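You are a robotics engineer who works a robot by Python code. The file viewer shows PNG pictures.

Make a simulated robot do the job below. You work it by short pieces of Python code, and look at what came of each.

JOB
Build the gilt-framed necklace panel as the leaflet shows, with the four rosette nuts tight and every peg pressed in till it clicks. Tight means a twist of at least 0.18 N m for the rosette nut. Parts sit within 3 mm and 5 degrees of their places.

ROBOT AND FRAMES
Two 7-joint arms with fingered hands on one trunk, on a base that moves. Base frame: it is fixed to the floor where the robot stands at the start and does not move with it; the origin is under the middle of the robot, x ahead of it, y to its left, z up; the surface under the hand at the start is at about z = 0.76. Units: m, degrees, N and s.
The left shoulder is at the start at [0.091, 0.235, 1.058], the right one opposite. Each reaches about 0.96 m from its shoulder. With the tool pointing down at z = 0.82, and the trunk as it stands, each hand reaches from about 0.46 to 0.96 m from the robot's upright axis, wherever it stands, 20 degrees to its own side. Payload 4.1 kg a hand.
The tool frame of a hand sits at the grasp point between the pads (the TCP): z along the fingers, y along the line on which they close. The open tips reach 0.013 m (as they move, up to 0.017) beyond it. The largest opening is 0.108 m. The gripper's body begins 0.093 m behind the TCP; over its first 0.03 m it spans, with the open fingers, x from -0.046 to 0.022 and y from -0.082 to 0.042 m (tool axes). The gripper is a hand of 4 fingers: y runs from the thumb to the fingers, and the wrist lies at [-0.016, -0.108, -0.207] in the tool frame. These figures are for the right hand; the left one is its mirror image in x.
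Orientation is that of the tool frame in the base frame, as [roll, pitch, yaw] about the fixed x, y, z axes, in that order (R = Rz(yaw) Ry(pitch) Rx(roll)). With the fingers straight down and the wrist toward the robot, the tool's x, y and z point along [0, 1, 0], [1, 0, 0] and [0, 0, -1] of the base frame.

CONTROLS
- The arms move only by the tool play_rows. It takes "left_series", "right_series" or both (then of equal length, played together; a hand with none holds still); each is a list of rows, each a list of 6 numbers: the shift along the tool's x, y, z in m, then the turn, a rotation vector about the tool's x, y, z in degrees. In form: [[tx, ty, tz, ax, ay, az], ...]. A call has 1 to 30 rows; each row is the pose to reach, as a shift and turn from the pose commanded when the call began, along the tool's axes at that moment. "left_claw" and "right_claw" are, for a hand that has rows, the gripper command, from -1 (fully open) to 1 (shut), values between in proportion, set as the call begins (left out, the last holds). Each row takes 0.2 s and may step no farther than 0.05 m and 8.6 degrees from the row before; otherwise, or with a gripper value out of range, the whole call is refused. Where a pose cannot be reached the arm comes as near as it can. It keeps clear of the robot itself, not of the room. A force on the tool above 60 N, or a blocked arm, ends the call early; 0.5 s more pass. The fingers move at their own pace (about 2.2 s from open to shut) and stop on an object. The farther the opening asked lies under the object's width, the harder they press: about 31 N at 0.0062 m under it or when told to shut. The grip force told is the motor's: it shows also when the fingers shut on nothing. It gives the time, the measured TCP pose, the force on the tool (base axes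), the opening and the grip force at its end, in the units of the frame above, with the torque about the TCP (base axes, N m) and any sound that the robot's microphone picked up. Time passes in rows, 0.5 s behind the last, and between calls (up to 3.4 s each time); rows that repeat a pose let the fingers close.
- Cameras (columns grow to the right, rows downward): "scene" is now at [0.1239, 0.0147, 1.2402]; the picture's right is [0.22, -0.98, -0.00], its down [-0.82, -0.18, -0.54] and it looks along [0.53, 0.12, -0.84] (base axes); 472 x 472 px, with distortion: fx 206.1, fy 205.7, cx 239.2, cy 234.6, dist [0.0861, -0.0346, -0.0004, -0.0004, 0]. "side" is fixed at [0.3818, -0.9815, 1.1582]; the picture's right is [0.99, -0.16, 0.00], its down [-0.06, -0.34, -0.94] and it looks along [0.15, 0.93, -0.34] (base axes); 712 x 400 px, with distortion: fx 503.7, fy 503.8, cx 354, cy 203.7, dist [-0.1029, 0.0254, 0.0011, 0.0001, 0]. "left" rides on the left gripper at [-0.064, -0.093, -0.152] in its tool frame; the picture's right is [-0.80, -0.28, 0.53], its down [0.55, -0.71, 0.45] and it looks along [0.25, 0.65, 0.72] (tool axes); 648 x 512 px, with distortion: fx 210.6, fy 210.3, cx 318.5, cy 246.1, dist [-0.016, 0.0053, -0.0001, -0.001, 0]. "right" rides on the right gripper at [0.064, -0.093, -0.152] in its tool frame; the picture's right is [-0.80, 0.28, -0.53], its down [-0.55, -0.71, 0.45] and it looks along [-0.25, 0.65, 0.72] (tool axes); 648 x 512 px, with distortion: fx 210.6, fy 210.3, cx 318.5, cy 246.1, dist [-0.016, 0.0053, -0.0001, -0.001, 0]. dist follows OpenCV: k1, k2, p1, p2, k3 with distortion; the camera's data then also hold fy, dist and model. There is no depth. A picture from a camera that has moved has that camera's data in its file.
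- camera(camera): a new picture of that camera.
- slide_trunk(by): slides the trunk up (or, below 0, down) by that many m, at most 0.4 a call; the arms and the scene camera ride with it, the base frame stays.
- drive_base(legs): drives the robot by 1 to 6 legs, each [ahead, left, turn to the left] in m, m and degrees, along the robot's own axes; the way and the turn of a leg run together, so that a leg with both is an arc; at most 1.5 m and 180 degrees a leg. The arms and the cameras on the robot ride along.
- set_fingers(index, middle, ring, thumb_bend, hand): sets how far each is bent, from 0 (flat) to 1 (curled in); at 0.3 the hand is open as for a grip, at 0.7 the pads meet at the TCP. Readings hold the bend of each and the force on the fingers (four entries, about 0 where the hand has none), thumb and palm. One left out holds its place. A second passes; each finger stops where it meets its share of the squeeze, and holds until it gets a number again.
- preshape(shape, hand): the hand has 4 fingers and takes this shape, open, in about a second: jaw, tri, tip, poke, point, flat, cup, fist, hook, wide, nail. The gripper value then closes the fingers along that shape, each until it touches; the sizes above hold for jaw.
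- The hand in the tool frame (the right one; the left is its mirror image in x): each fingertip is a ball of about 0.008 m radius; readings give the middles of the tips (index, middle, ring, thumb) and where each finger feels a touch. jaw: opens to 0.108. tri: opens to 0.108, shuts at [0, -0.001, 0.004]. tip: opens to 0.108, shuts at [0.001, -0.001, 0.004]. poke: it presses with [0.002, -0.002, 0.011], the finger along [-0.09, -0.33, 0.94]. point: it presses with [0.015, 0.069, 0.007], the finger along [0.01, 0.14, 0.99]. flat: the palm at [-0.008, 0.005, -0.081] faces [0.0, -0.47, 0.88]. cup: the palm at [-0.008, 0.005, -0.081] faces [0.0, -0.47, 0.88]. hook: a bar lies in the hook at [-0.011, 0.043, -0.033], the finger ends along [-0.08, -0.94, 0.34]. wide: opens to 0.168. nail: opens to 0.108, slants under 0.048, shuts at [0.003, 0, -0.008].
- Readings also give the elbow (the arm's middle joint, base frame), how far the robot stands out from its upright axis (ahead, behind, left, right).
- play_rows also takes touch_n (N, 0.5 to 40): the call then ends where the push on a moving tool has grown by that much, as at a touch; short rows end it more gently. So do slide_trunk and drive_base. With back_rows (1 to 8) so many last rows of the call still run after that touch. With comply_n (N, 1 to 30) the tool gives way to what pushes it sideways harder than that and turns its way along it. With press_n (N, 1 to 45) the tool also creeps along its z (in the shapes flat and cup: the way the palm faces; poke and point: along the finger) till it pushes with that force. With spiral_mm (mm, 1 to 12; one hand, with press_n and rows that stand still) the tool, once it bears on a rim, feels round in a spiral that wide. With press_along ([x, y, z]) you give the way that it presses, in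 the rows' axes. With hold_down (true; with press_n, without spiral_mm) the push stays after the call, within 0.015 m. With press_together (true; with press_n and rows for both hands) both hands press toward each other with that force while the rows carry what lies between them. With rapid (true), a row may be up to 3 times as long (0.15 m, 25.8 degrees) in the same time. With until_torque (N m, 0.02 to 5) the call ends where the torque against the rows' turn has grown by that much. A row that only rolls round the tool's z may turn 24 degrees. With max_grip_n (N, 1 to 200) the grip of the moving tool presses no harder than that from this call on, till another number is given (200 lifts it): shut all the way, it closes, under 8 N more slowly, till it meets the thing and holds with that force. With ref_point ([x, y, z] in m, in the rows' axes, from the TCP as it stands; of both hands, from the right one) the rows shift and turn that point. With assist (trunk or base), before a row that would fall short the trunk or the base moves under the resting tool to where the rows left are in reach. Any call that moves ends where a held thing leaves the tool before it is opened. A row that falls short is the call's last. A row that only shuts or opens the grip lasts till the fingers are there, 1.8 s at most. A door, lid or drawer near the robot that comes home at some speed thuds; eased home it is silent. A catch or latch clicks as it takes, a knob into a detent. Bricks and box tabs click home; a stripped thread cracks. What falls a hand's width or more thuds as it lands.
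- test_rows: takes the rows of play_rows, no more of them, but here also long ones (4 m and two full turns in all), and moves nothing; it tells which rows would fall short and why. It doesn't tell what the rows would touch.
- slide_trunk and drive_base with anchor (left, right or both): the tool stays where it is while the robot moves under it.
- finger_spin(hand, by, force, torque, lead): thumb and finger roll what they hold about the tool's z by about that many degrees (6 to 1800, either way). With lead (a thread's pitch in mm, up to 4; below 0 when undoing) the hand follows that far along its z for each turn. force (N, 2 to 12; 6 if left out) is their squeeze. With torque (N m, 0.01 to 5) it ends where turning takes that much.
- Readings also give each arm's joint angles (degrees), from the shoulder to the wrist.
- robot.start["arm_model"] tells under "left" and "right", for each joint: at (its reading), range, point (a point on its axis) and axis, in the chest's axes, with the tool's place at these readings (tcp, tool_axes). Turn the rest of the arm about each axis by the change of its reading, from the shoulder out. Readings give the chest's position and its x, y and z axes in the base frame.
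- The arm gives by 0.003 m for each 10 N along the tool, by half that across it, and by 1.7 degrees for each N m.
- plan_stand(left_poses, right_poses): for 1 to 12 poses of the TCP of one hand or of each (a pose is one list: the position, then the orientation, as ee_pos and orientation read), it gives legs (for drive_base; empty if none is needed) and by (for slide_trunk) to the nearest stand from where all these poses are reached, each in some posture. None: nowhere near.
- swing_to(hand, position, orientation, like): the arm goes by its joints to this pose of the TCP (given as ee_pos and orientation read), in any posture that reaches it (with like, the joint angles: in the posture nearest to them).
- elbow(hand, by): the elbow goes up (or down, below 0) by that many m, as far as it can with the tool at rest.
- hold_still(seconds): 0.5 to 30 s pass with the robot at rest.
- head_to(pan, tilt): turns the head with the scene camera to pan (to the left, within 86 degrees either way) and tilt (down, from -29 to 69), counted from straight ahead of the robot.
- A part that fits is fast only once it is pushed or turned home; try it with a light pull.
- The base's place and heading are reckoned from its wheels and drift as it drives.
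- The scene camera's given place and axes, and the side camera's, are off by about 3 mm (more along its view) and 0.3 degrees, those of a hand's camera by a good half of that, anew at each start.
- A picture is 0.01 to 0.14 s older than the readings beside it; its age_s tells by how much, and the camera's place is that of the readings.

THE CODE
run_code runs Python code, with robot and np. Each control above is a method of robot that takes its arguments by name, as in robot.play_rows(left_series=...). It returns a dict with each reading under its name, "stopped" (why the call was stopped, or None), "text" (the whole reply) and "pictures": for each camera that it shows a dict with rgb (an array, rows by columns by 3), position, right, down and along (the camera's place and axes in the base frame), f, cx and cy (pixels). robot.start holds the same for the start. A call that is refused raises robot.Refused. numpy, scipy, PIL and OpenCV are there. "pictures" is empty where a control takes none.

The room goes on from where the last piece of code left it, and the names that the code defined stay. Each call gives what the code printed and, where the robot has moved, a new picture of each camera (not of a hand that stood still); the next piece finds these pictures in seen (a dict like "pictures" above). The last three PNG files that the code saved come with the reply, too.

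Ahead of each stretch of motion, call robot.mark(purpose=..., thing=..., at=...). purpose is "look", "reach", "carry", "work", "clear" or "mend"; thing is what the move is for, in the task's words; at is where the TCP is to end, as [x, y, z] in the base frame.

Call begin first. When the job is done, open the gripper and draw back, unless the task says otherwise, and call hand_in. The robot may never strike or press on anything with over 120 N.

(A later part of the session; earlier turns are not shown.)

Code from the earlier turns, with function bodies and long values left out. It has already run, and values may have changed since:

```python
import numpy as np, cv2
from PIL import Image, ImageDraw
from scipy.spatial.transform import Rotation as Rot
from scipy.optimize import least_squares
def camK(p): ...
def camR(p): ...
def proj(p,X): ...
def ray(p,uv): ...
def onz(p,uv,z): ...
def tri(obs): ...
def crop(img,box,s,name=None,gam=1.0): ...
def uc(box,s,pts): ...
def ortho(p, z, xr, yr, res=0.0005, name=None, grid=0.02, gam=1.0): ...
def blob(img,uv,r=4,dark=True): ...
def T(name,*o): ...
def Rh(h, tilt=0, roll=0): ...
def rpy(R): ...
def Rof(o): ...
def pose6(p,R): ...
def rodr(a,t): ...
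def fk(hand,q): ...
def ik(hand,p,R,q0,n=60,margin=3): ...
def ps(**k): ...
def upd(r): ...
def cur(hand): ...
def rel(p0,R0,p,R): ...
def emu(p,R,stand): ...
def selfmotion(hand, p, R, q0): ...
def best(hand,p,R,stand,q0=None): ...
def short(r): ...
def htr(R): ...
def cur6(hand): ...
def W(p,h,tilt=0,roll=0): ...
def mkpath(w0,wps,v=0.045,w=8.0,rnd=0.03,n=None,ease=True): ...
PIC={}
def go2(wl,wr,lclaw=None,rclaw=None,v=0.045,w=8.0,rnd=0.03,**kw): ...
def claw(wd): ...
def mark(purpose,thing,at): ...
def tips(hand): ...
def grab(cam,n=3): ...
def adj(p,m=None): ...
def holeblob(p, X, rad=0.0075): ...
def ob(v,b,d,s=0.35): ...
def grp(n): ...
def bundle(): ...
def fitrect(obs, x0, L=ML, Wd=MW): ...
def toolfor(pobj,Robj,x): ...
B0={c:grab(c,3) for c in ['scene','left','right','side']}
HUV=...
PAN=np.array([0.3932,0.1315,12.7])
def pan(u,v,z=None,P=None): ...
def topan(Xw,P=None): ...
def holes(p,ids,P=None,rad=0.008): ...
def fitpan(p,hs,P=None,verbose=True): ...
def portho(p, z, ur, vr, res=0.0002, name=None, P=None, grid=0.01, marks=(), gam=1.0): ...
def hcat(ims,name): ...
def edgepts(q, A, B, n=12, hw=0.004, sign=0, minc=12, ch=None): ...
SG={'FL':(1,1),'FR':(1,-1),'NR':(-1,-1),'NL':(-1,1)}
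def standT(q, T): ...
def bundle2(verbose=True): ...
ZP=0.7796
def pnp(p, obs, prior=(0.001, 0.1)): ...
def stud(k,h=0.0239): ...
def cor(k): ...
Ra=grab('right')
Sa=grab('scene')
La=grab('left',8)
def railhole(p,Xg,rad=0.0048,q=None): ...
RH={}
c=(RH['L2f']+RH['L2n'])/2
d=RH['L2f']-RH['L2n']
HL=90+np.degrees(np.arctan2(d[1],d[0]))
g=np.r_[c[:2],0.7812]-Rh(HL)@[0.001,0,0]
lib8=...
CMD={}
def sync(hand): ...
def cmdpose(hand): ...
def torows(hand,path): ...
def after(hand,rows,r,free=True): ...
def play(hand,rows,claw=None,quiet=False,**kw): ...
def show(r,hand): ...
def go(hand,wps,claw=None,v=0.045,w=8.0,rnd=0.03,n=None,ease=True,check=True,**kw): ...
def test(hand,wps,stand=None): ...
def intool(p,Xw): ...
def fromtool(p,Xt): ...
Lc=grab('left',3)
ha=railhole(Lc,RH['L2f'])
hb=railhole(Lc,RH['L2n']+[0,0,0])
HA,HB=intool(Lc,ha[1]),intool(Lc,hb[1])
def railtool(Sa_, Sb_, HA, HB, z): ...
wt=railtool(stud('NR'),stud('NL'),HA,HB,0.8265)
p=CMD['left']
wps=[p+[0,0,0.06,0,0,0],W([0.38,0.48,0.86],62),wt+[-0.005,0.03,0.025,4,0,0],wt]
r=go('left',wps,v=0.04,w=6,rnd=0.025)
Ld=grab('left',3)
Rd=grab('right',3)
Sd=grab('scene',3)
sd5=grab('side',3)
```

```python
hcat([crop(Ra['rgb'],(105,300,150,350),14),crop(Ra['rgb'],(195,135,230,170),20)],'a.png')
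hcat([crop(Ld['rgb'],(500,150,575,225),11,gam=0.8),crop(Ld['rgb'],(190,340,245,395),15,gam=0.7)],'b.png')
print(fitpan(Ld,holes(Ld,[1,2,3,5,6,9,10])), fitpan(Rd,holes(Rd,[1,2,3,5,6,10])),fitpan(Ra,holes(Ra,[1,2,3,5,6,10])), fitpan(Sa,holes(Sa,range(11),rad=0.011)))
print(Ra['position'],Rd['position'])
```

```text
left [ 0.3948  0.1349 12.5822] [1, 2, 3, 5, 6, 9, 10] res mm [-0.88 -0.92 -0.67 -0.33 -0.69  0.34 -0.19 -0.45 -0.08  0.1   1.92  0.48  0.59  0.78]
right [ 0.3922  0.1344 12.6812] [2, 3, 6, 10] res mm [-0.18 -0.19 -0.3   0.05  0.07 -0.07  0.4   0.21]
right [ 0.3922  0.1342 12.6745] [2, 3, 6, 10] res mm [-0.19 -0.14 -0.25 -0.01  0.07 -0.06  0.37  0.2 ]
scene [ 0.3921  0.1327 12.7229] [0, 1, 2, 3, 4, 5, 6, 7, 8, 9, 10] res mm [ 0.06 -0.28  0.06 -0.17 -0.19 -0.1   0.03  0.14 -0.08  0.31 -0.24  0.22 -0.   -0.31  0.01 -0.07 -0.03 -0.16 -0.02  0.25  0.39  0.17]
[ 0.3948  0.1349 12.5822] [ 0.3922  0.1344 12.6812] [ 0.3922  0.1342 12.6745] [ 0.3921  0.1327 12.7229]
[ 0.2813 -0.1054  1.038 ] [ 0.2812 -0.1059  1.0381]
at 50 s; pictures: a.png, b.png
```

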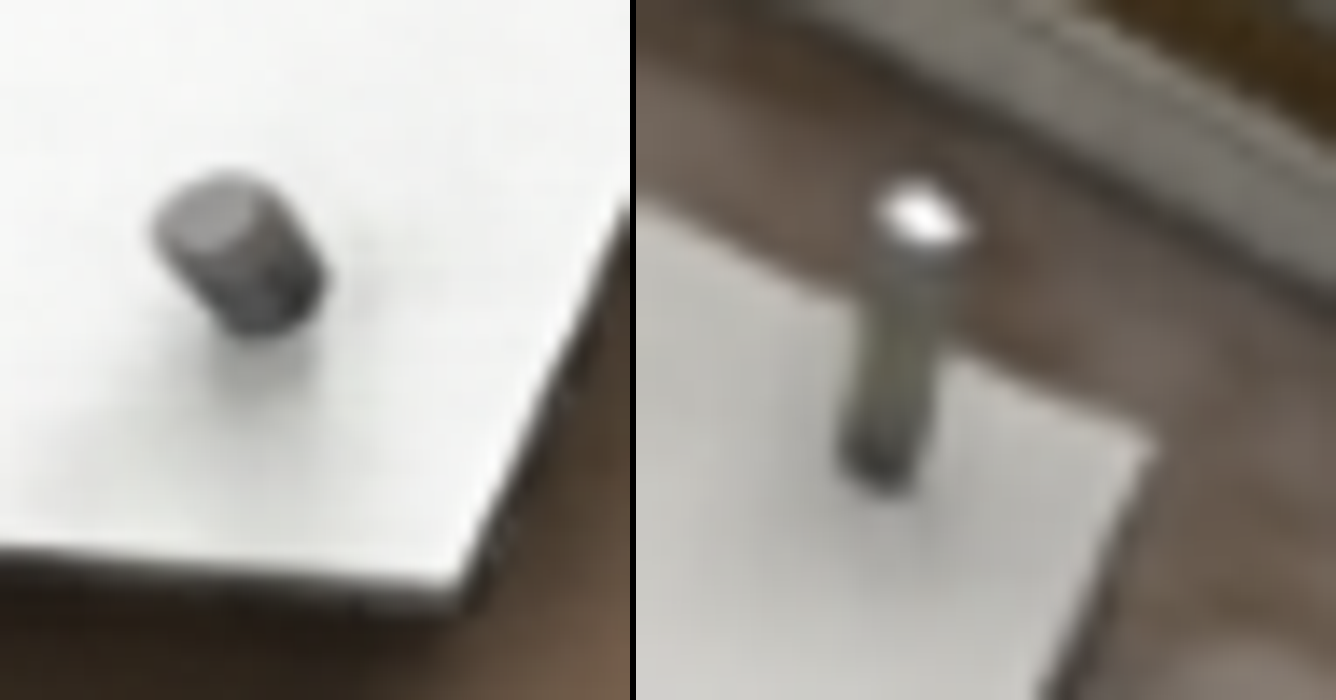

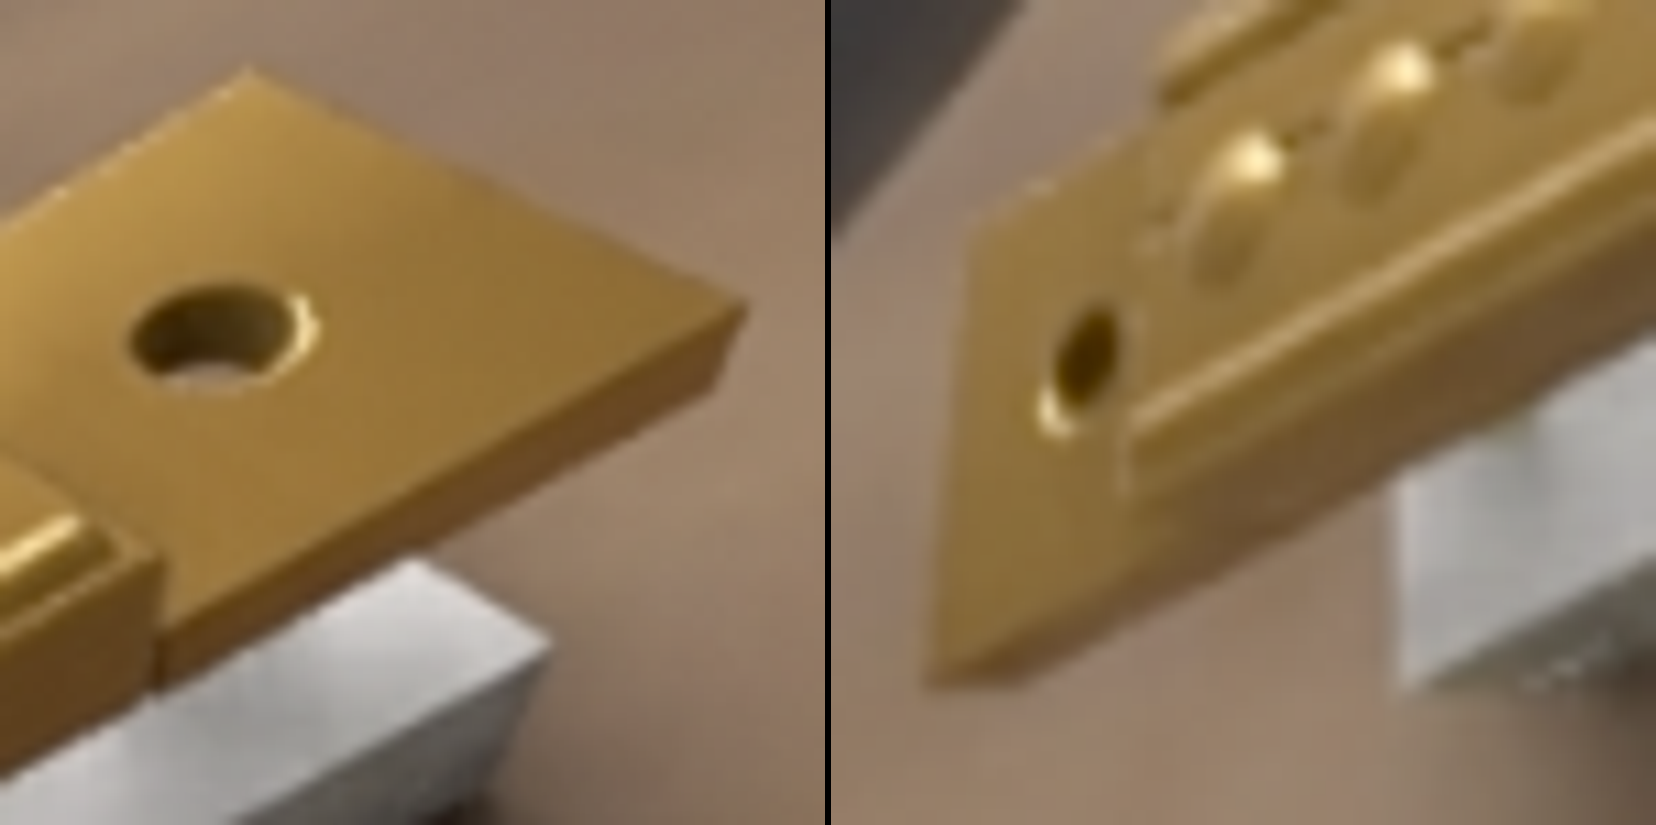

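```python
lib9=r'''
def pnp(p,obs,sp=0.002,sr=0.25,verbose=True):
    q0=adj(p); Xw=np.array([o[0] for o in obs]); uv=np.array([o[1] for o in obs]); sg=np.array([o[2] for o in obs])[:,None]
    def mk(x):
        q=dict(q0); Rr=Rot.from_rotvec(x[3:]).as_matrix()
        q['position']=q0['position']+x[:3]
        for k in('right','down','along'): q[k]=Rr@q0[k]
        return q
    s=least_squares(lambda x:np.r_[((proj(mk(x),Xw)-uv)/sg).ravel(),x[:3]/sp,x[3:]/np.radians(sr)],np.zeros(6),x_scale=1e-3,loss='soft_l1')
    q=mk(s.x)
    if verbose: print(p['cam'],'pnp shift mm',np.round(s.x[:3]*1e3,2),'rot',np.round(np.degrees(s.x[3:]),2),'res px',np.round((proj(q,Xw)-uv).ravel(),2))
    q['cam']='none'; q['shift']=s.x; return q
SU,SV,SH=0.1197,0.1646,0.0239
def stud(k,h=SH): return pan(SG[k][0]*SU,SG[k][1]*SV,ZP+h)
def cor(k): return pan(SG[k][0]*0.1355,SG[k][1]*0.1806)
def regist(p,ids,extra=(),rad=0.008,sg=0.12,**k):
    q=p
    for it in range(2):
        hh=holes(q,ids,rad=rad)
        q=pnp(p,[(pan(*HUV[i]),uv,sg) for i,uv in hh.items()]+list(extra),verbose=it==1,**k)
    print('  holes',list(hh)); q['hh']=hh
    return q
def fitrail(obs,half,x0,tiltprior=0.5):
    # obs: (view, (along, across, up), uv, sigma); the rail's frame: origin between the holes on the tab face; returns u,v,z,yaw,pitch,roll in the panel's frame
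    def P(x,l):
        d=Rot.from_euler('xyz',[x[5],x[4],x[3]],degrees=True).apply(l)
        return pan(x[0]+d[0],x[1]+d[1],x[2]+d[2])
    s=least_squares(lambda x:np.r_[np.concatenate([(proj(q,P(x,l))-uv)/sg for q,l,uv,sg in obs]),(x[5]-x0[5])/1.5,(x[4]-x0[4])/tiltprior,(x[2]-x0[2])/0.002],x0,x_scale=[1e-3]*3+[0.3]*3,loss='soft_l1')
    print('rail',s.x,'res px',np.round(np.concatenate([proj(q,P(s.x,l))-uv for q,l,uv,sg in obs]),2))
    out=[P(s.x,(-half,0,0)),P(s.x,(half,0,0))]
    for o in out: print('  hole uv',np.round(topan(o)*1e3,2),'h',round((o[2]-ZP)*1e3,1))
    return out
'''
open('lib9.py','w').write(lib9); exec(lib9)
bA=((500,150),11); bB=((190,340),15)
qL=regist(Ld,[1,2,3,5,6,9,10],[(cor('NR'),uc(*bA,(553,643)),0.3),(cor('NL'),uc(*bB,(1402-831,691)),0.3),(cor('FR'),uc((190,90),3.6,(696,68)),0.4)])
ex=[(cor('NR'),uc((105,300),14,(462,580)),0.3),(cor('FR'),uc((195,135),20,(1158-636,440)),0.3),(stud('FR'),uc((195,135),20,(922-636,213)),0.3)]
qR=regist(Ra,[1,2,3,5,6,10],ex)
print('NR stud top',topan(onz(qR,uc((105,300),14,(208,213)),ZP+SH))*1e3,'base',topan(onz(qR,uc((105,300),14,(272,291)),ZP))*1e3)
qRd=regist(Rd,[1,2,3,5,6,10],ex)
qS=regist(Sa,range(11),rad=0.011)
o=[(qL,(-SV,0,0),uc(*bA,(216,336)),0.2),(qL,(SV,0,0),uc(*bB,(1085-831,360)),0.2),(qL,(-SV-0.016,-0.016,0),uc(*bA,(251,68)),0.4),(qL,(-SV-0.016,0.016,0),uc(*bA,(750,301)),0.4),
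   (qL,(SV+0.016,-0.016,0),uc(*bB,(968-831,214)),0.5),(qL,(SV+0.016,0.016,0),uc(*bB,(921-831,686)),0.5),
   (qRd,(-SV,0,0),uc((0,90),4,(440,898)),0.25),(qRd,(-SV-0.016,-0.016,0),uc((0,90),4,(583,835)),0.4)]
hA,hB=fitrail(o,SV,np.array([-SU,0,0.817,90,0,0]))
print('scene predicts',(proj(qS,hB)-[240,250]+0.5)*16)
```

```text
left pnp shift mm [-0.43 -0.86 -0.47] rot [-0.15  0.18  0.07] res px [ 0.13  0.01  0.03 -0.06 -0.14  0.04  0.21  0.01  0.07 -0.02 -0.04 -0.18 -0.31  0.03  0.2   0.33 -0.07  0.5  -0.67 -0.23]
  holes [1, 2, 3, 5, 6, 9, 10]
right pnp shift mm [ 0.6  -0.23 -0.66] rot [-0.05 -0.01  0.03] res px [-0.13  0.01 -0.07  0.04  0.06  0.02  0.1  -0.14 -0.62  0.82  0.11 -0.11  0.36  0.01]
  holes [2, 3, 6, 10]
NR stud top [-119.2324 -164.2893] base [-119.2455 -164.4982]
right pnp shift mm [ 0.43  0.03 -1.22] rot [-0.07 -0.08  0.02] res px [-0.06 -0.01 -0.07  0.04  0.06  0.02  0.09 -0.09 -0.96  0.84 -0.05 -0.16  0.19 -0.07]
  holes [2, 3, 6, 10]
scene pnp shift mm [ 0.24  0.2  -0.68] rot [ 0.01 -0.02  0.03] res px [ 0.06 -0.01  0.04 -0.02  0.03  0.03 -0.02 -0.03 -0.1   0.   -0.07  0.04  0.11  0.01  0.01  0.01  0.05  0.03 -0.06  0.   -0.03 -0.1 ]
  holes [0, 1, 2, 3, 4, 5, 6, 7, 8, 9, 10]
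rail [-0.1195  0.0025  0.8188 88.9793  0.2214  1.2765] res px [-0.16  0.01  0.01 -0.    0.12 -0.15  0.4   0.28  0.04  0.39 -0.09 -0.22  0.01  0.04  0.15 -0.18]
  hole uv [-122.46 -162.09] h 39.9
  hole uv [-116.6   167.06] h 38.6
scene predicts [271.4358 287.8815]
at 50 s; pictures: none, as the robot has not moved
```

```python
lib10=r'''
def track(p0,p1,uv0,uv1=None,win=9):
    g0=cv2.cvtColor(np.ascontiguousarray(p0['rgb']),cv2.COLOR_RGB2GRAY); g1=cv2.cvtColor(np.ascontiguousarray(p1['rgb']),cv2.COLOR_RGB2GRAY)
    a=np.array(uv0,np.float32).reshape(-1,1,2); b=(a.copy() if uv1 is None else np.array(uv1,np.float32).reshape(-1,1,2))
    o,st,er=cv2.calcOpticalFlowPyrLK(g0,g1,a,b,winSize=(win,win),maxLevel=0,flags=cv2.OPTFLOW_USE_INITIAL_FLOW,criteria=(3,60,0.002))
    return o.reshape(-1,2).astype(float)
def railfix(hA,hB,kA,kB,hand='left'):
    sA,sB=stud(kA),stud(kB)
    a=np.degrees(np.arctan2(*(sB-sA)[1::-1])-np.arctan2(*(hB-hA)[1::-1])); a=(a+180)%360-180
    d=((sA+sB)-(hA+hB))/2; d[2]=0
    print('errors mm A',np.round((topan(hA)-topan(sA))*1e3,2),'B',np.round((topan(hB)-topan(sB))*1e3,2),'turn',round(a,2))
    return np.r_[d,a,0,0]
def marks(p,uvs,box,s,gam=0.8):
    im=crop(p['rgb'],box,s,gam=gam); d=ImageDraw.Draw(im)
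    for uv in uvs:
        c=(np.array(uv)+0.5-box[:2])*s; d.line([c[0]-6,c[1],c[0]+6,c[1]],fill=(0,255,255)); d.line([c[0],c[1]-6,c[0],c[1]+6],fill=(0,255,255))
    return im
'''
open('lib10.py','w').write(lib10); exec(lib10)
fx=railfix(hA,hB,'NR','NL'); fx[2]=-0.0035
mark('carry','long rail',CMD['left']+fx-[0,0,0.026,0,0,0])
r=go('left',[CMD['left']+fx],n=3)
Le=grab('left',3); Re=grab('right',3); Se=grab('scene',3)
def remeasure(Lprev,Lnew,qprev,ids,cors,railobs,dmove):
    # panel corners follow the camera's motion, the rail's points stay
    q=regist(Lnew,ids)
    ex=[]
    for k,uv,sg in cors:
        g=uv+proj(q,cor(k))-proj(qprev,cor(k)); ex.append((k,track(Lprev,Lnew,[uv],[g],7)[0],sg))
    q=regist(Lnew,ids,[(cor(k),uv,sg) for k,uv,sg in ex])
    return q,ex,[(l,track(Lprev,Lnew,[uv],None,11)[0],sg) for l,uv,sg in railobs]
cors=[('NR',uc(*bA,(553,643)),0.3),('NL',uc(*bB,(1402-831,691)),0.3),('FR',uc((190,90),3.6,(696,68)),0.4)]
ro=[(l,uv,sg) for q_,l,uv,sg in o[:6]]
qL2,cors2,ro2=remeasure(Ld,Le,qL,[1,2,3,5,6,9,10],cors,ro,fx)
print([np.round(a[1]-b[1],2) for a,b in zip(ro2,ro)])
gA=proj(qRd,stud('NR',0.0365)); uvA=track(Rd,Re,[o[6][2],o[7][2]],[gA,o[7][2]+gA-o[6][2]],15)
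qRe=regist(Re,[1,2,3,5,6,10],ex)
o2=[(qL2,l,uv,sg) for l,uv,sg in ro2]+[(qRe,o[6][1],uvA[0],0.25),(qRe,o[7][1],uvA[1],0.4)]
hA,hB=fitrail(o2,SV,np.array([-SU,0,0.8153,90,0.2,1]))
fx=railfix(hA,hB,'NR','NL')
hcat([marks(Le,[c[1] for c in cors2]+[c[1] for c in ro2],(500,150,575,225),8),marks(Le,[c[1] for c in cors2]+[c[1] for c in ro2],(190,340,245,395),11),marks(Re,list(uvA)+[proj(qR,stud('NR'))],(85,285,155,345),10)],'a.png')
```

```text
errors mm A [-2.76  2.51] B [3.1  2.46] turn 1.02
t=50.5 left pose [ 0.2766  0.1071  0.8233 13.5    -0.     -0.1   ] err mm [-0.6  0.8  0.3] F [0.3, -0.9, -1.8] T [0.02, -0.01, -0.01] w 0.0268 grip 13.9 stopped: None
    {'left_touch': [[-0.0097, 0.0149, 0.0043], [0.0088, 0.0152, 0.0044], None, [0.0004, -0.0172, 0.0027]]}
left pnp shift mm [ 0.16  0.58 -1.18] rot [-0.19  0.04  0.06] res px [-0.01  0.03 -0.01  0.    0.   -0.02  0.07 -0.    0.01 -0.01 -0.03  0.02 -0.02 -0.01]
  holes [1, 2, 3, 5, 6, 9, 10]
left pnp shift mm [-0.25  0.51  0.35] rot [-0.21  0.2   0.05] res px [ 0.14 -0.03  0.03  0.01 -0.08  0.06  0.2  -0.07 -0.03  0.02 -0.02 -0.12 -0.31  0.02  0.79  0.38  0.    0.31 -0.63 -0.31]
  holes [1, 2, 3, 5, 6, 9, 10]
[array([0.09, 0.08]), array([ 0.  , -0.05]), array([-0.04,  0.27]), array([ 0.38, -0.3 ]), array([ 0.34, -0.33]), array([-0.67, -0.15])]
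right pnp shift mm [ 0.41 -0.07 -1.17] rot [-0.05 -0.08  0.01] res px [-0.04 -0.01 -0.06  0.03  0.02  0.03  0.12 -0.09 -0.92  0.92 -0.06 -0.12  0.17 -0.03]
  holes [2, 3, 6, 10]
rail [-0.1203  0.0017  0.817  89.3543  0.975   2.7406] res px [-0.27  0.11 -0.12  0.01  0.56 -0.54  1.53  0.18  0.3   0.65  0.27 -0.41  0.24 -0.74 -3.58  0.61]
  hole uv [-122.2 -162.9] h 40.2
  hole uv [-118.49  166.24] h 34.6
errors mm A [-2.5  1.7] B [1.21 1.64] turn 0.65
at 51 s; pictures: scene, left, side, a.png
```

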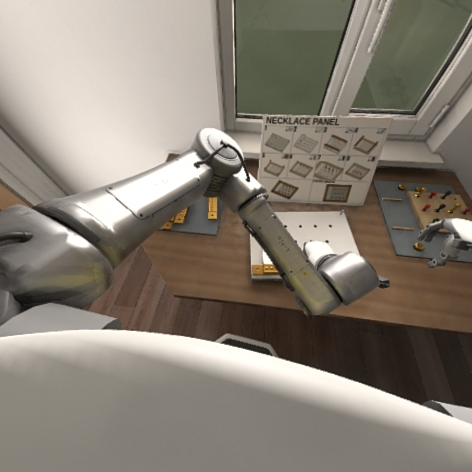

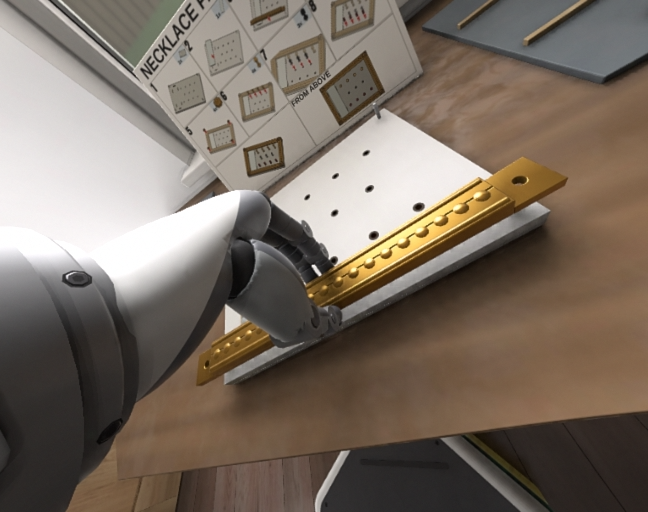

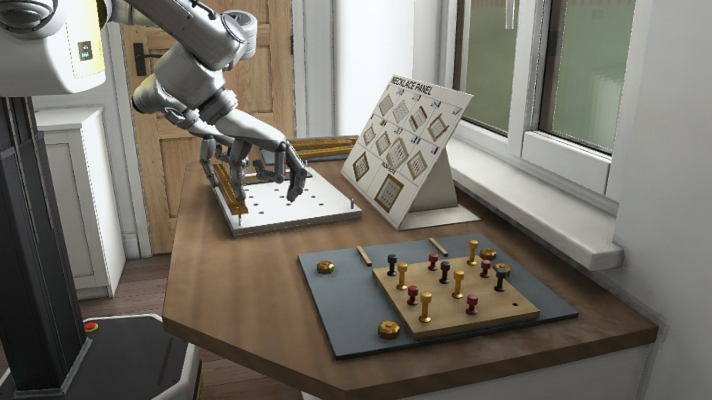

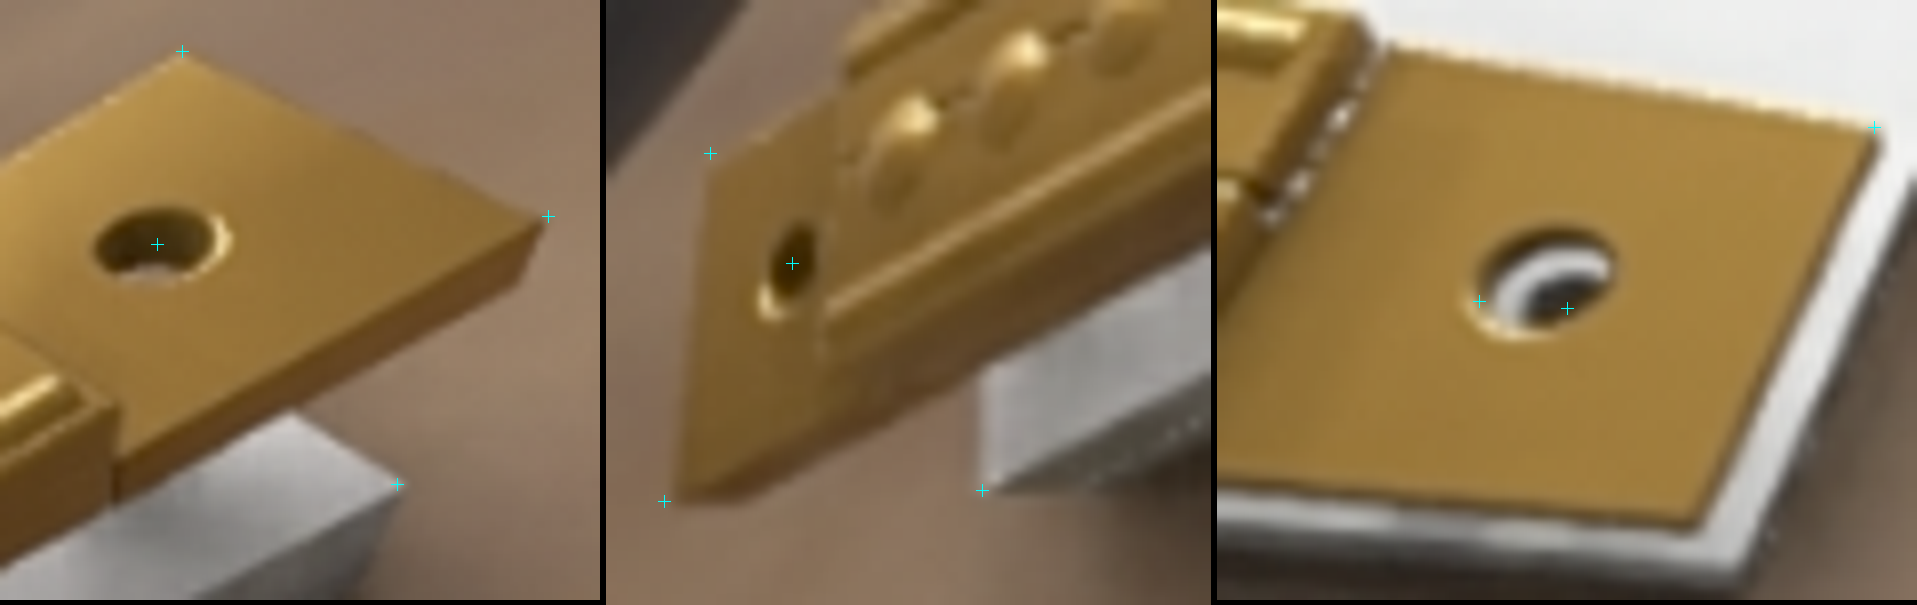

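```python
bR=((85,285),10)
o2=[(qL2,l,uv,sg) for l,uv,sg in ro]+[(qRe,(-SV,0,0),uc(*bR,(1544-1217,283)),0.2),(qRe,(-SV-0.016,-0.016,0),uc(*bR,(1882-1217,134)),0.4),(qRe,(-SV-0.016,0.016,0),uc(*bR,(1700-1217,524)),0.4)]
hA,hB=fitrail(o2,SV,np.array([-SU,0,0.8153,90,0.2,1]))
fx=railfix(hA,hB,'NR','NL')
qSe=qS
print((proj(qS,hB)-[240,250]+0.5)*16)
hcat([marks(Se,[proj(qS,hB)],(240,250,290,290),16),marks(grab('side',3),[],(215,185,265,235),13)],'a.png')
```

```text
rail [-0.1198 -0.0007  0.8159 89.8736  0.1063  1.3286] res px [-0.08  0.03  0.01  0.    0.16 -0.01  0.47  0.23  0.09  0.41 -0.17 -0.19  0.06 -0.12  0.24 -0.96 -0.61  0.38]
  hole uv [-120.15 -165.26] h 36.6
  hole uv [-119.42  163.94] h 36.0
errors mm A [-0.45 -0.66] B [ 0.28 -0.66] turn 0.13
[287.6188 306.9972]
at 51 s; pictures: a.png
```

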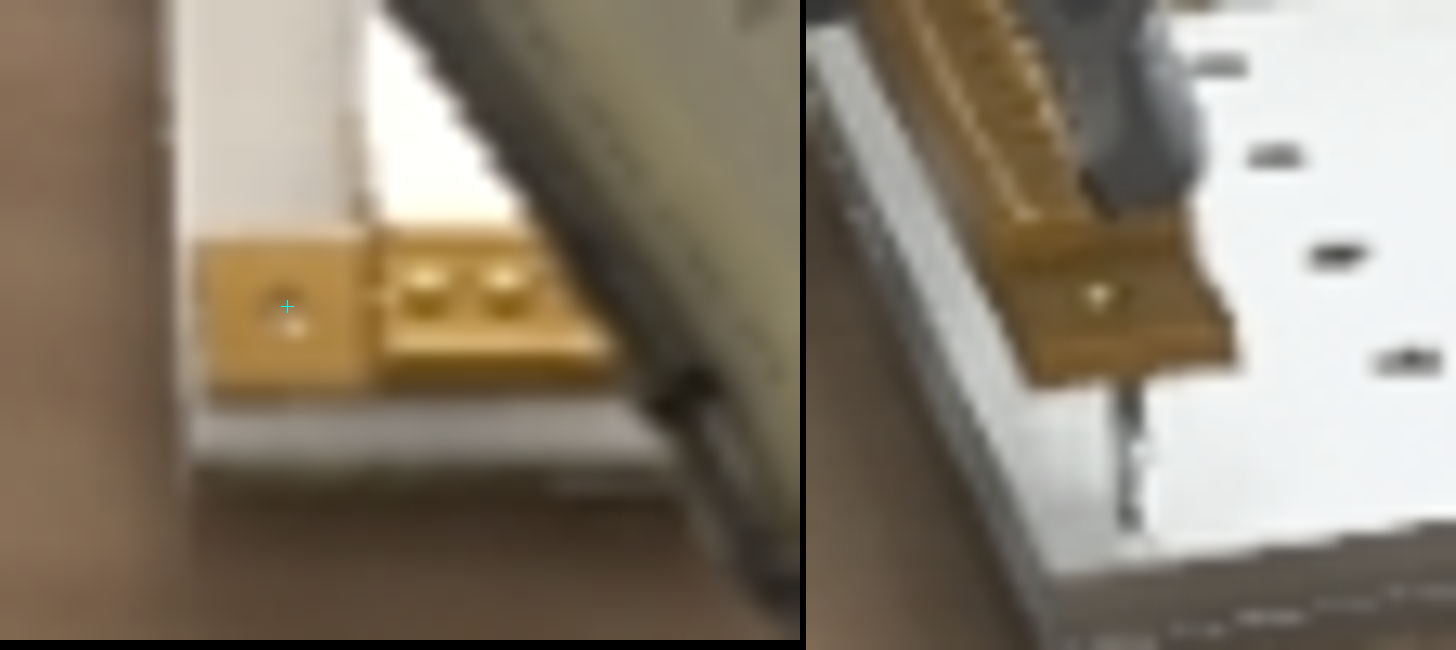

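```python
t=CMD['left']+fx
mark('carry','long rail',t-[0,0,0.028,0,0,0])
r=play('left',torows('left',[t-[0,0,z,0,0,0] for z in(0.002,0.005,0.008,0.011)]),touch_n=4)
Lf=grab('left',2); Rf=grab('right',2)
hcat([marks(Lf,[c[1] for c in ro],(500,150,575,225),8),marks(Lf,[c[1] for c in ro],(190,340,245,395),11),marks(Rf,[],(85,285,155,345),10)],'a.png')
```

```text
t=51.7 left pose [ 0.2758  0.1065  0.813  14.1001  0.1     0.1   ] err mm [-1.3 -0.4  1. ] F [0.4, 0.1, -0.3] T [0.06, -0.05, 0.0] w 0.0268 grip 14.0 stopped: None
    {'left_touch': [[-0.0103, 0.0144, 0.004], [0.0094, 0.0149, 0.003], None, [0.0006, -0.0167, 0.0033]]}
at 52 s; pictures: scene, left, side, a.png
```

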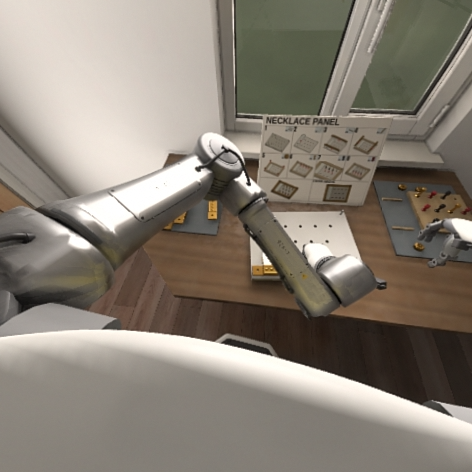

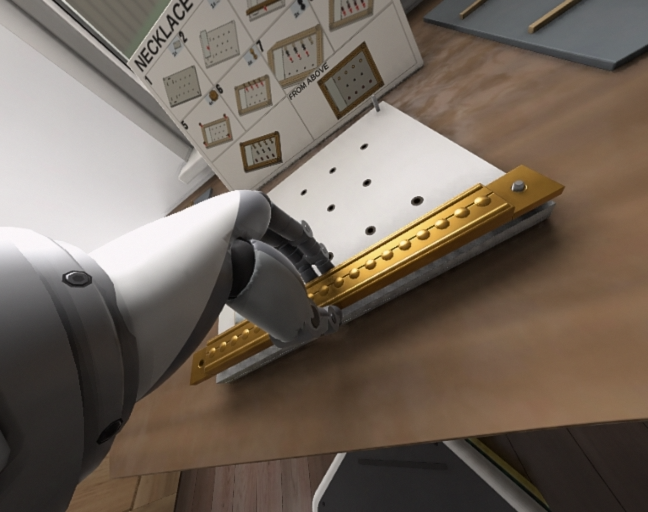

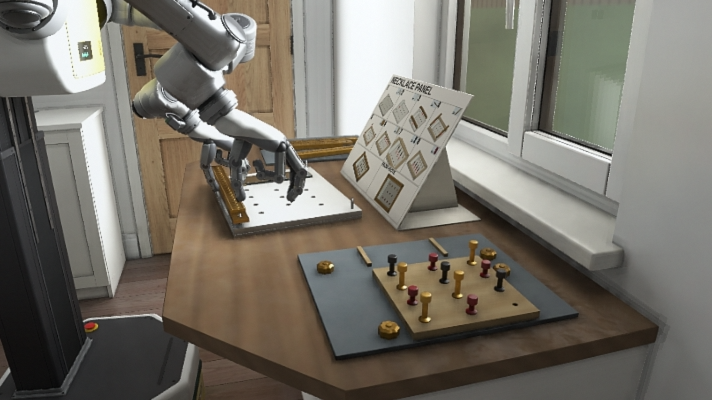

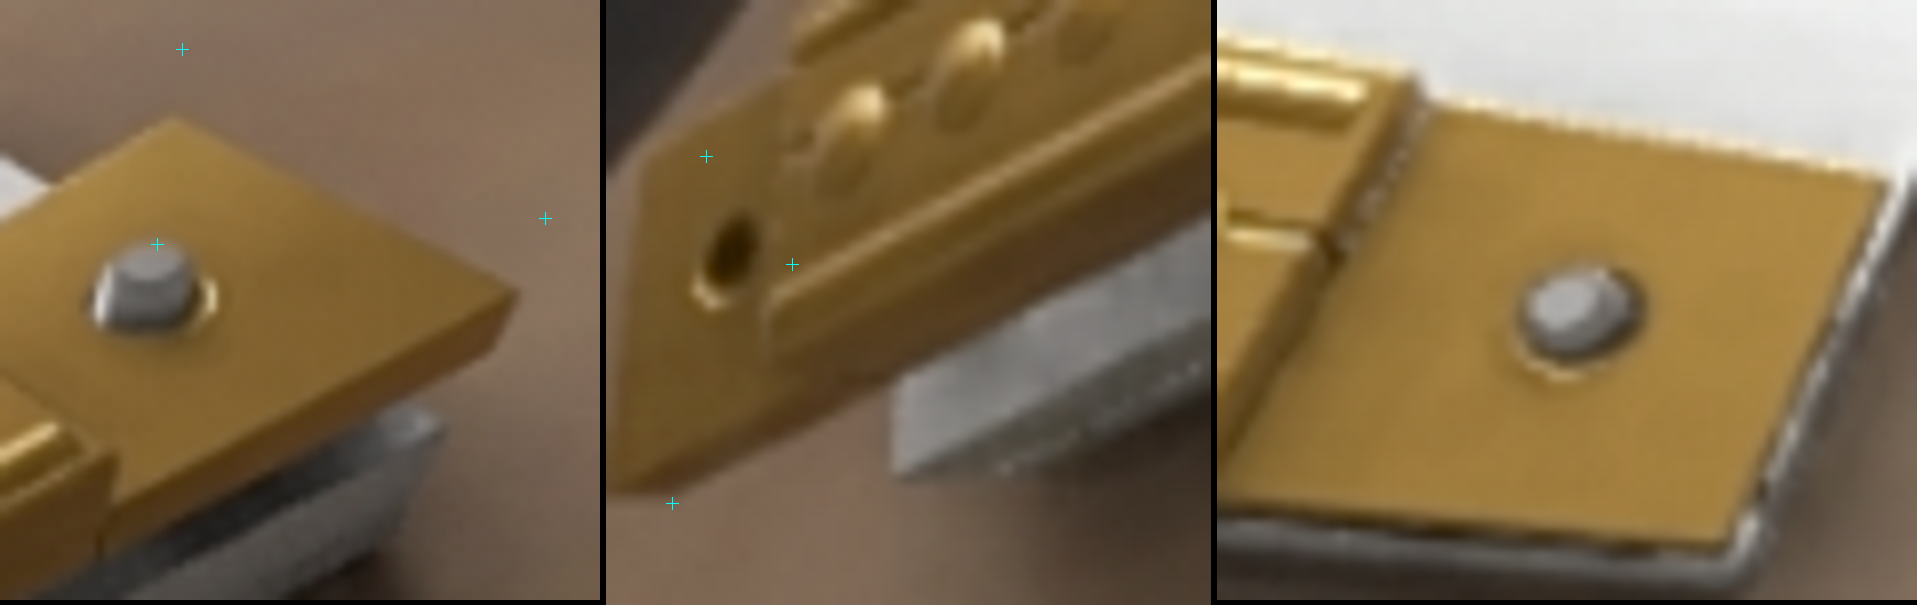

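```python
Lf=grab('left',4); Sf=grab('scene',4)
b1=((500,150),8); b2=((190,340),11)
q3=regist(Lf,[1,2,3,5,6,9,10],[(cor('NR'),uc(*b1,(444,429)),0.4),(cor('NL'),uc(*b2,(893-606,478)),0.4),(stud('NR'),uc(*b1,(152,263)),0.3)])
o3=[(q3,(-SV,0,0),uc(*b1,(153,298)),0.4),(q3,(SV,0,0),uc(*b2,(730-606,254)),0.2),(q3,(-SV-0.016,-0.016,0),uc(*b1,(175,116)),0.4),(q3,(-SV-0.016,0.016,0),uc(*b1,(521,291)),0.4),
    (qRe,(-SV,0,0),uc(*bR,(1577-1217,318)),0.3),(qRe,(-SV-0.016,-0.016,0),uc(*bR,(1886-1217,183)),0.4)]
hA,hB=fitrail(o3,SV,np.array([-SU,0,0.8053,90,-2.2,1]),tiltprior=2)
fx=railfix(hA,hB,'NR','NL')
print('B on the stud top plane',[np.round(topan(onz(q3,o3[1][2],ZP+SH+d))*1e3,1) for d in(0.007,0.008,0.009)])
qS2=regist(Sf,[3,2],[ ],rad=0.011) if False else qS
hcat([marks(Sf,[proj(qS,hB),proj(qS,stud('NL',0.0325))],(240,250,290,290),16),marks(Lf,[proj(q3,stud('NL',0.0325)),proj(q3,cor('NL'))],(180,340,245,395),12)],'a.png')
```

```text
left pnp shift mm [-0.47 -0.24  1.39] rot [-0.14  0.16  0.04] res px [ 0.07 -0.02 -0.01  0.   -0.02 -0.    0.09 -0.02 -0.02  0.01  0.01 -0.09 -0.26  0.05  0.84 -0.3  -0.09  0.52 -0.02  0.3 ]
  holes [1, 2, 3, 5, 6, 9, 10]
rail [-0.1198 -0.0004  0.8048 90.0101 -2.1951  1.4274] res px [-0.79  0.46 -0.01 -0.01 -0.1  -0.23  0.37 -0.04 -0.05  0.5   0.43 -0.88]
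  hole uv [-119.8  -164.84] h 18.8
  hole uv [-119.86  164.12] h 31.5
errors mm A [-0.1  -0.24] B [-0.16 -0.48] turn -0.01
B on the stud top plane [array([-119.5,  164.9]), array([-120.1,  163.4]), array([-120.7,  161.9])]
at 52 s; pictures: a.png
```

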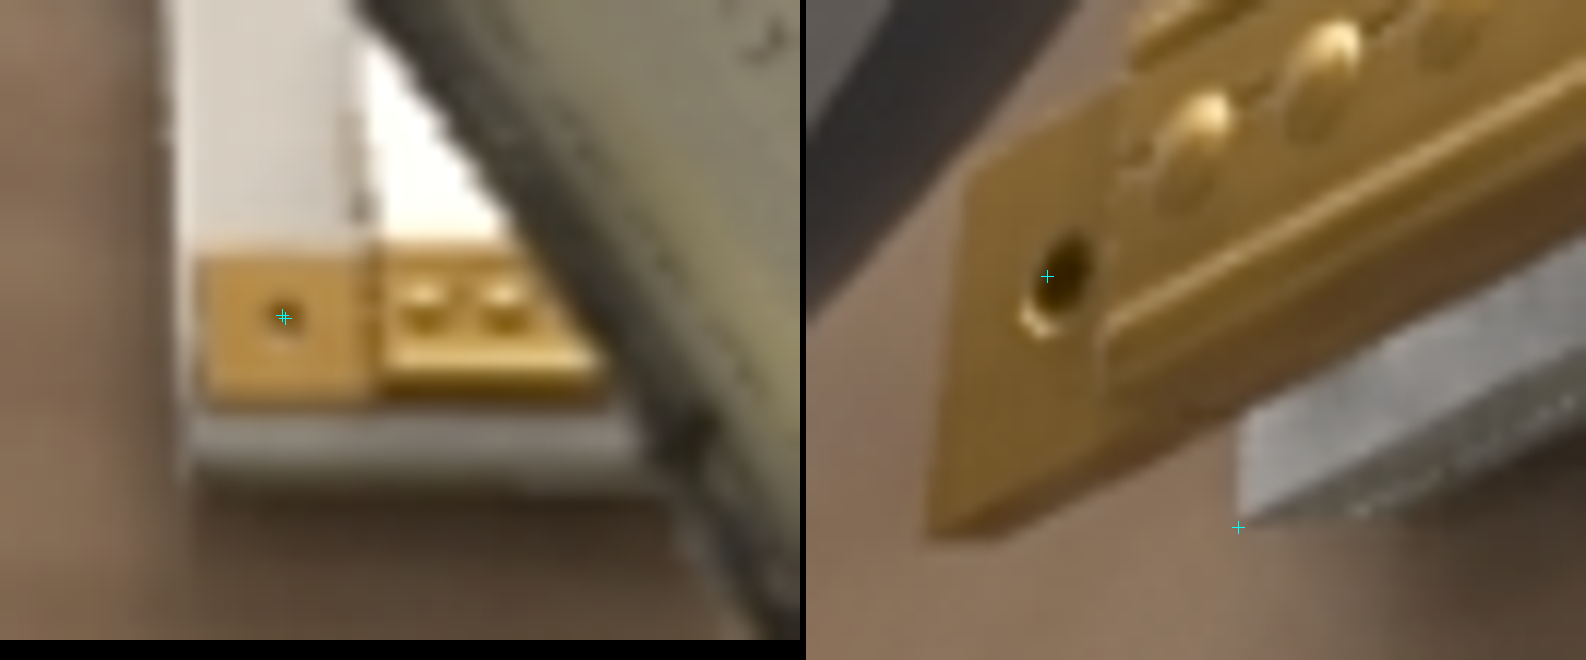

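```python
ev=np.array([-np.sin(np.radians(PAN[2])),np.cos(np.radians(PAN[2])),0]); eu=np.array([ev[1],-ev[0],0])
t=CMD['left'].copy(); t[:3]+=0.0007*eu+0.0007*ev; t[3]-=0.15
path=[t]+[t+[0,0,-0.0063*k,0,0,-2.2*k] for k in(0.33,0.66,1.0)]
r=play('left',torows('left',path),touch_n=4)
Lg=grab('left',3); Rg=grab('right',2)
hcat([marks(Lg,[c[1] for c in o3[:0]],(500,150,575,225),8),marks(Lg,[o3[1][2]],(190,340,245,395),11),marks(Rg,[],(85,285,155,345),10)],'a.png')
```

```text
t=52.8 left pose [ 0.2765  0.108   0.8055 13.5983  0.1    -1.9   ] err mm [-1.1  0.2 -0.2] F [0.1, -0.3, -1.1] T [0.02, 0.02, 0.0] w 0.0268 grip 14.1 stopped: None
    {'left_touch': [[-0.0103, 0.0154, 0.0037], [0.0088, 0.0154, 0.0043], None, [0.0007, -0.0163, 0.0028]]}
at 53 s; pictures: scene, left, side, a.png
```

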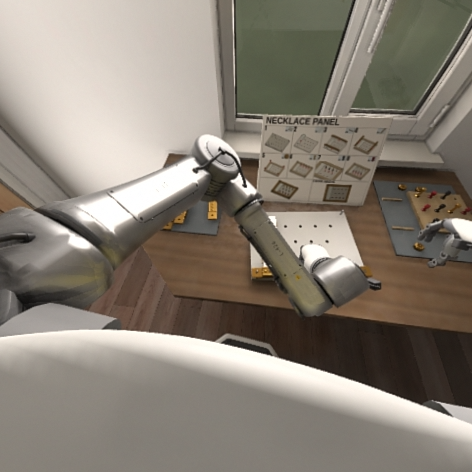

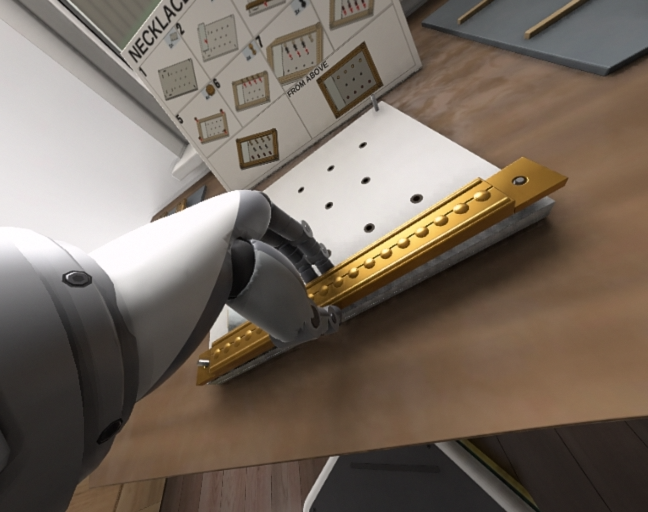

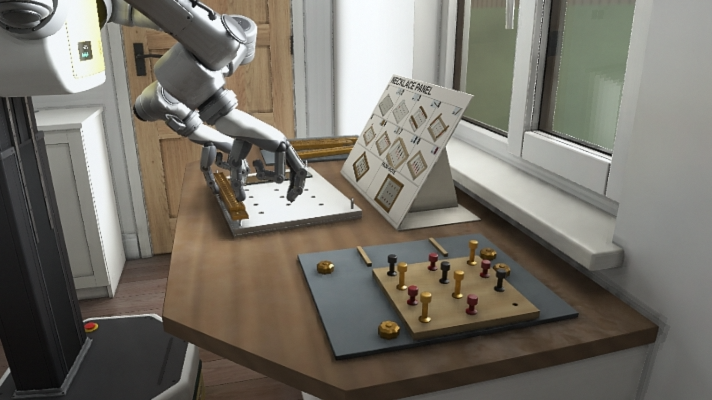

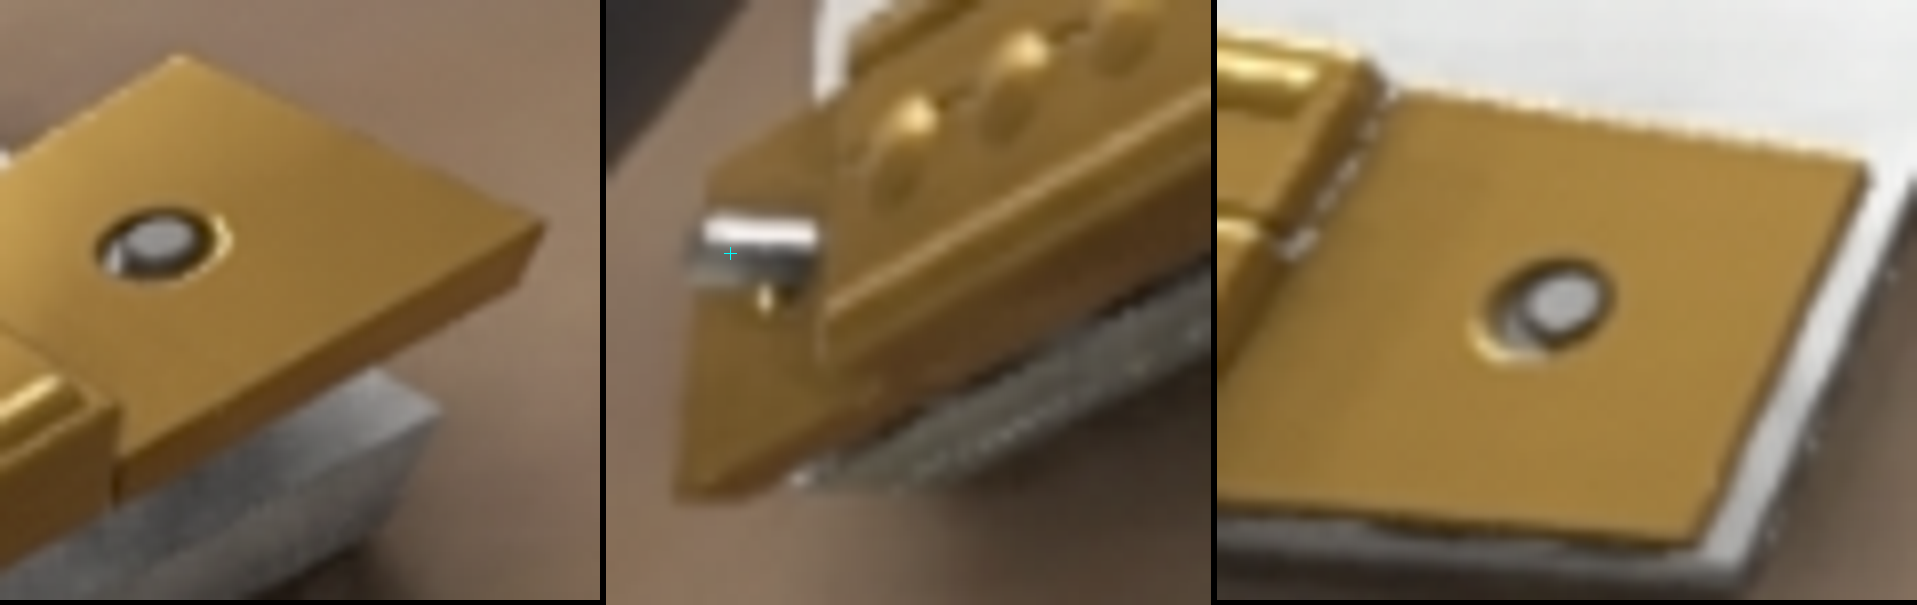

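```python
t=CMD['left'].copy(); t[5]=0; t[:3]-=0.0003*ev
path=[t+[0,0,-0.003,0,0,-0.8]]+[t+[0,0,-z,0,0,0] for z in(0.006,0.009,0.012,0.014)]
r=play('left',torows('left',path),touch_n=5)
Lh=grab('left',3); Rh_=grab('right',2); sd6=grab('side',3)
hcat([marks(Lh,[],(500,150,575,225),8),marks(Lh,[],(180,340,245,395),11),marks(sd6,[],(200,170,270,245),8)],'a.png')
```

```text
t=54.5 left pose [ 0.2763  0.1076  0.7948 13.6     0.1     0.    ] err mm [0. 0. 0.] F [0.6, 0.5, 0.2] T [-0.01, -0.05, -0.01] w 0.0274 grip 14.2 stopped: stopped in row 5 (left hand): the force on the tool changed by as much as was asked; the commanded pose now lies on the row's line, as far along as the tool got
    {'left_touch': [[-0.0094, 0.0139, 0.0036], [0.0094, 0.0151, 0.0039], None, [0.0005, -0.0172, 0.003]]}
at 55 s; pictures: scene, left, side, a.png
```

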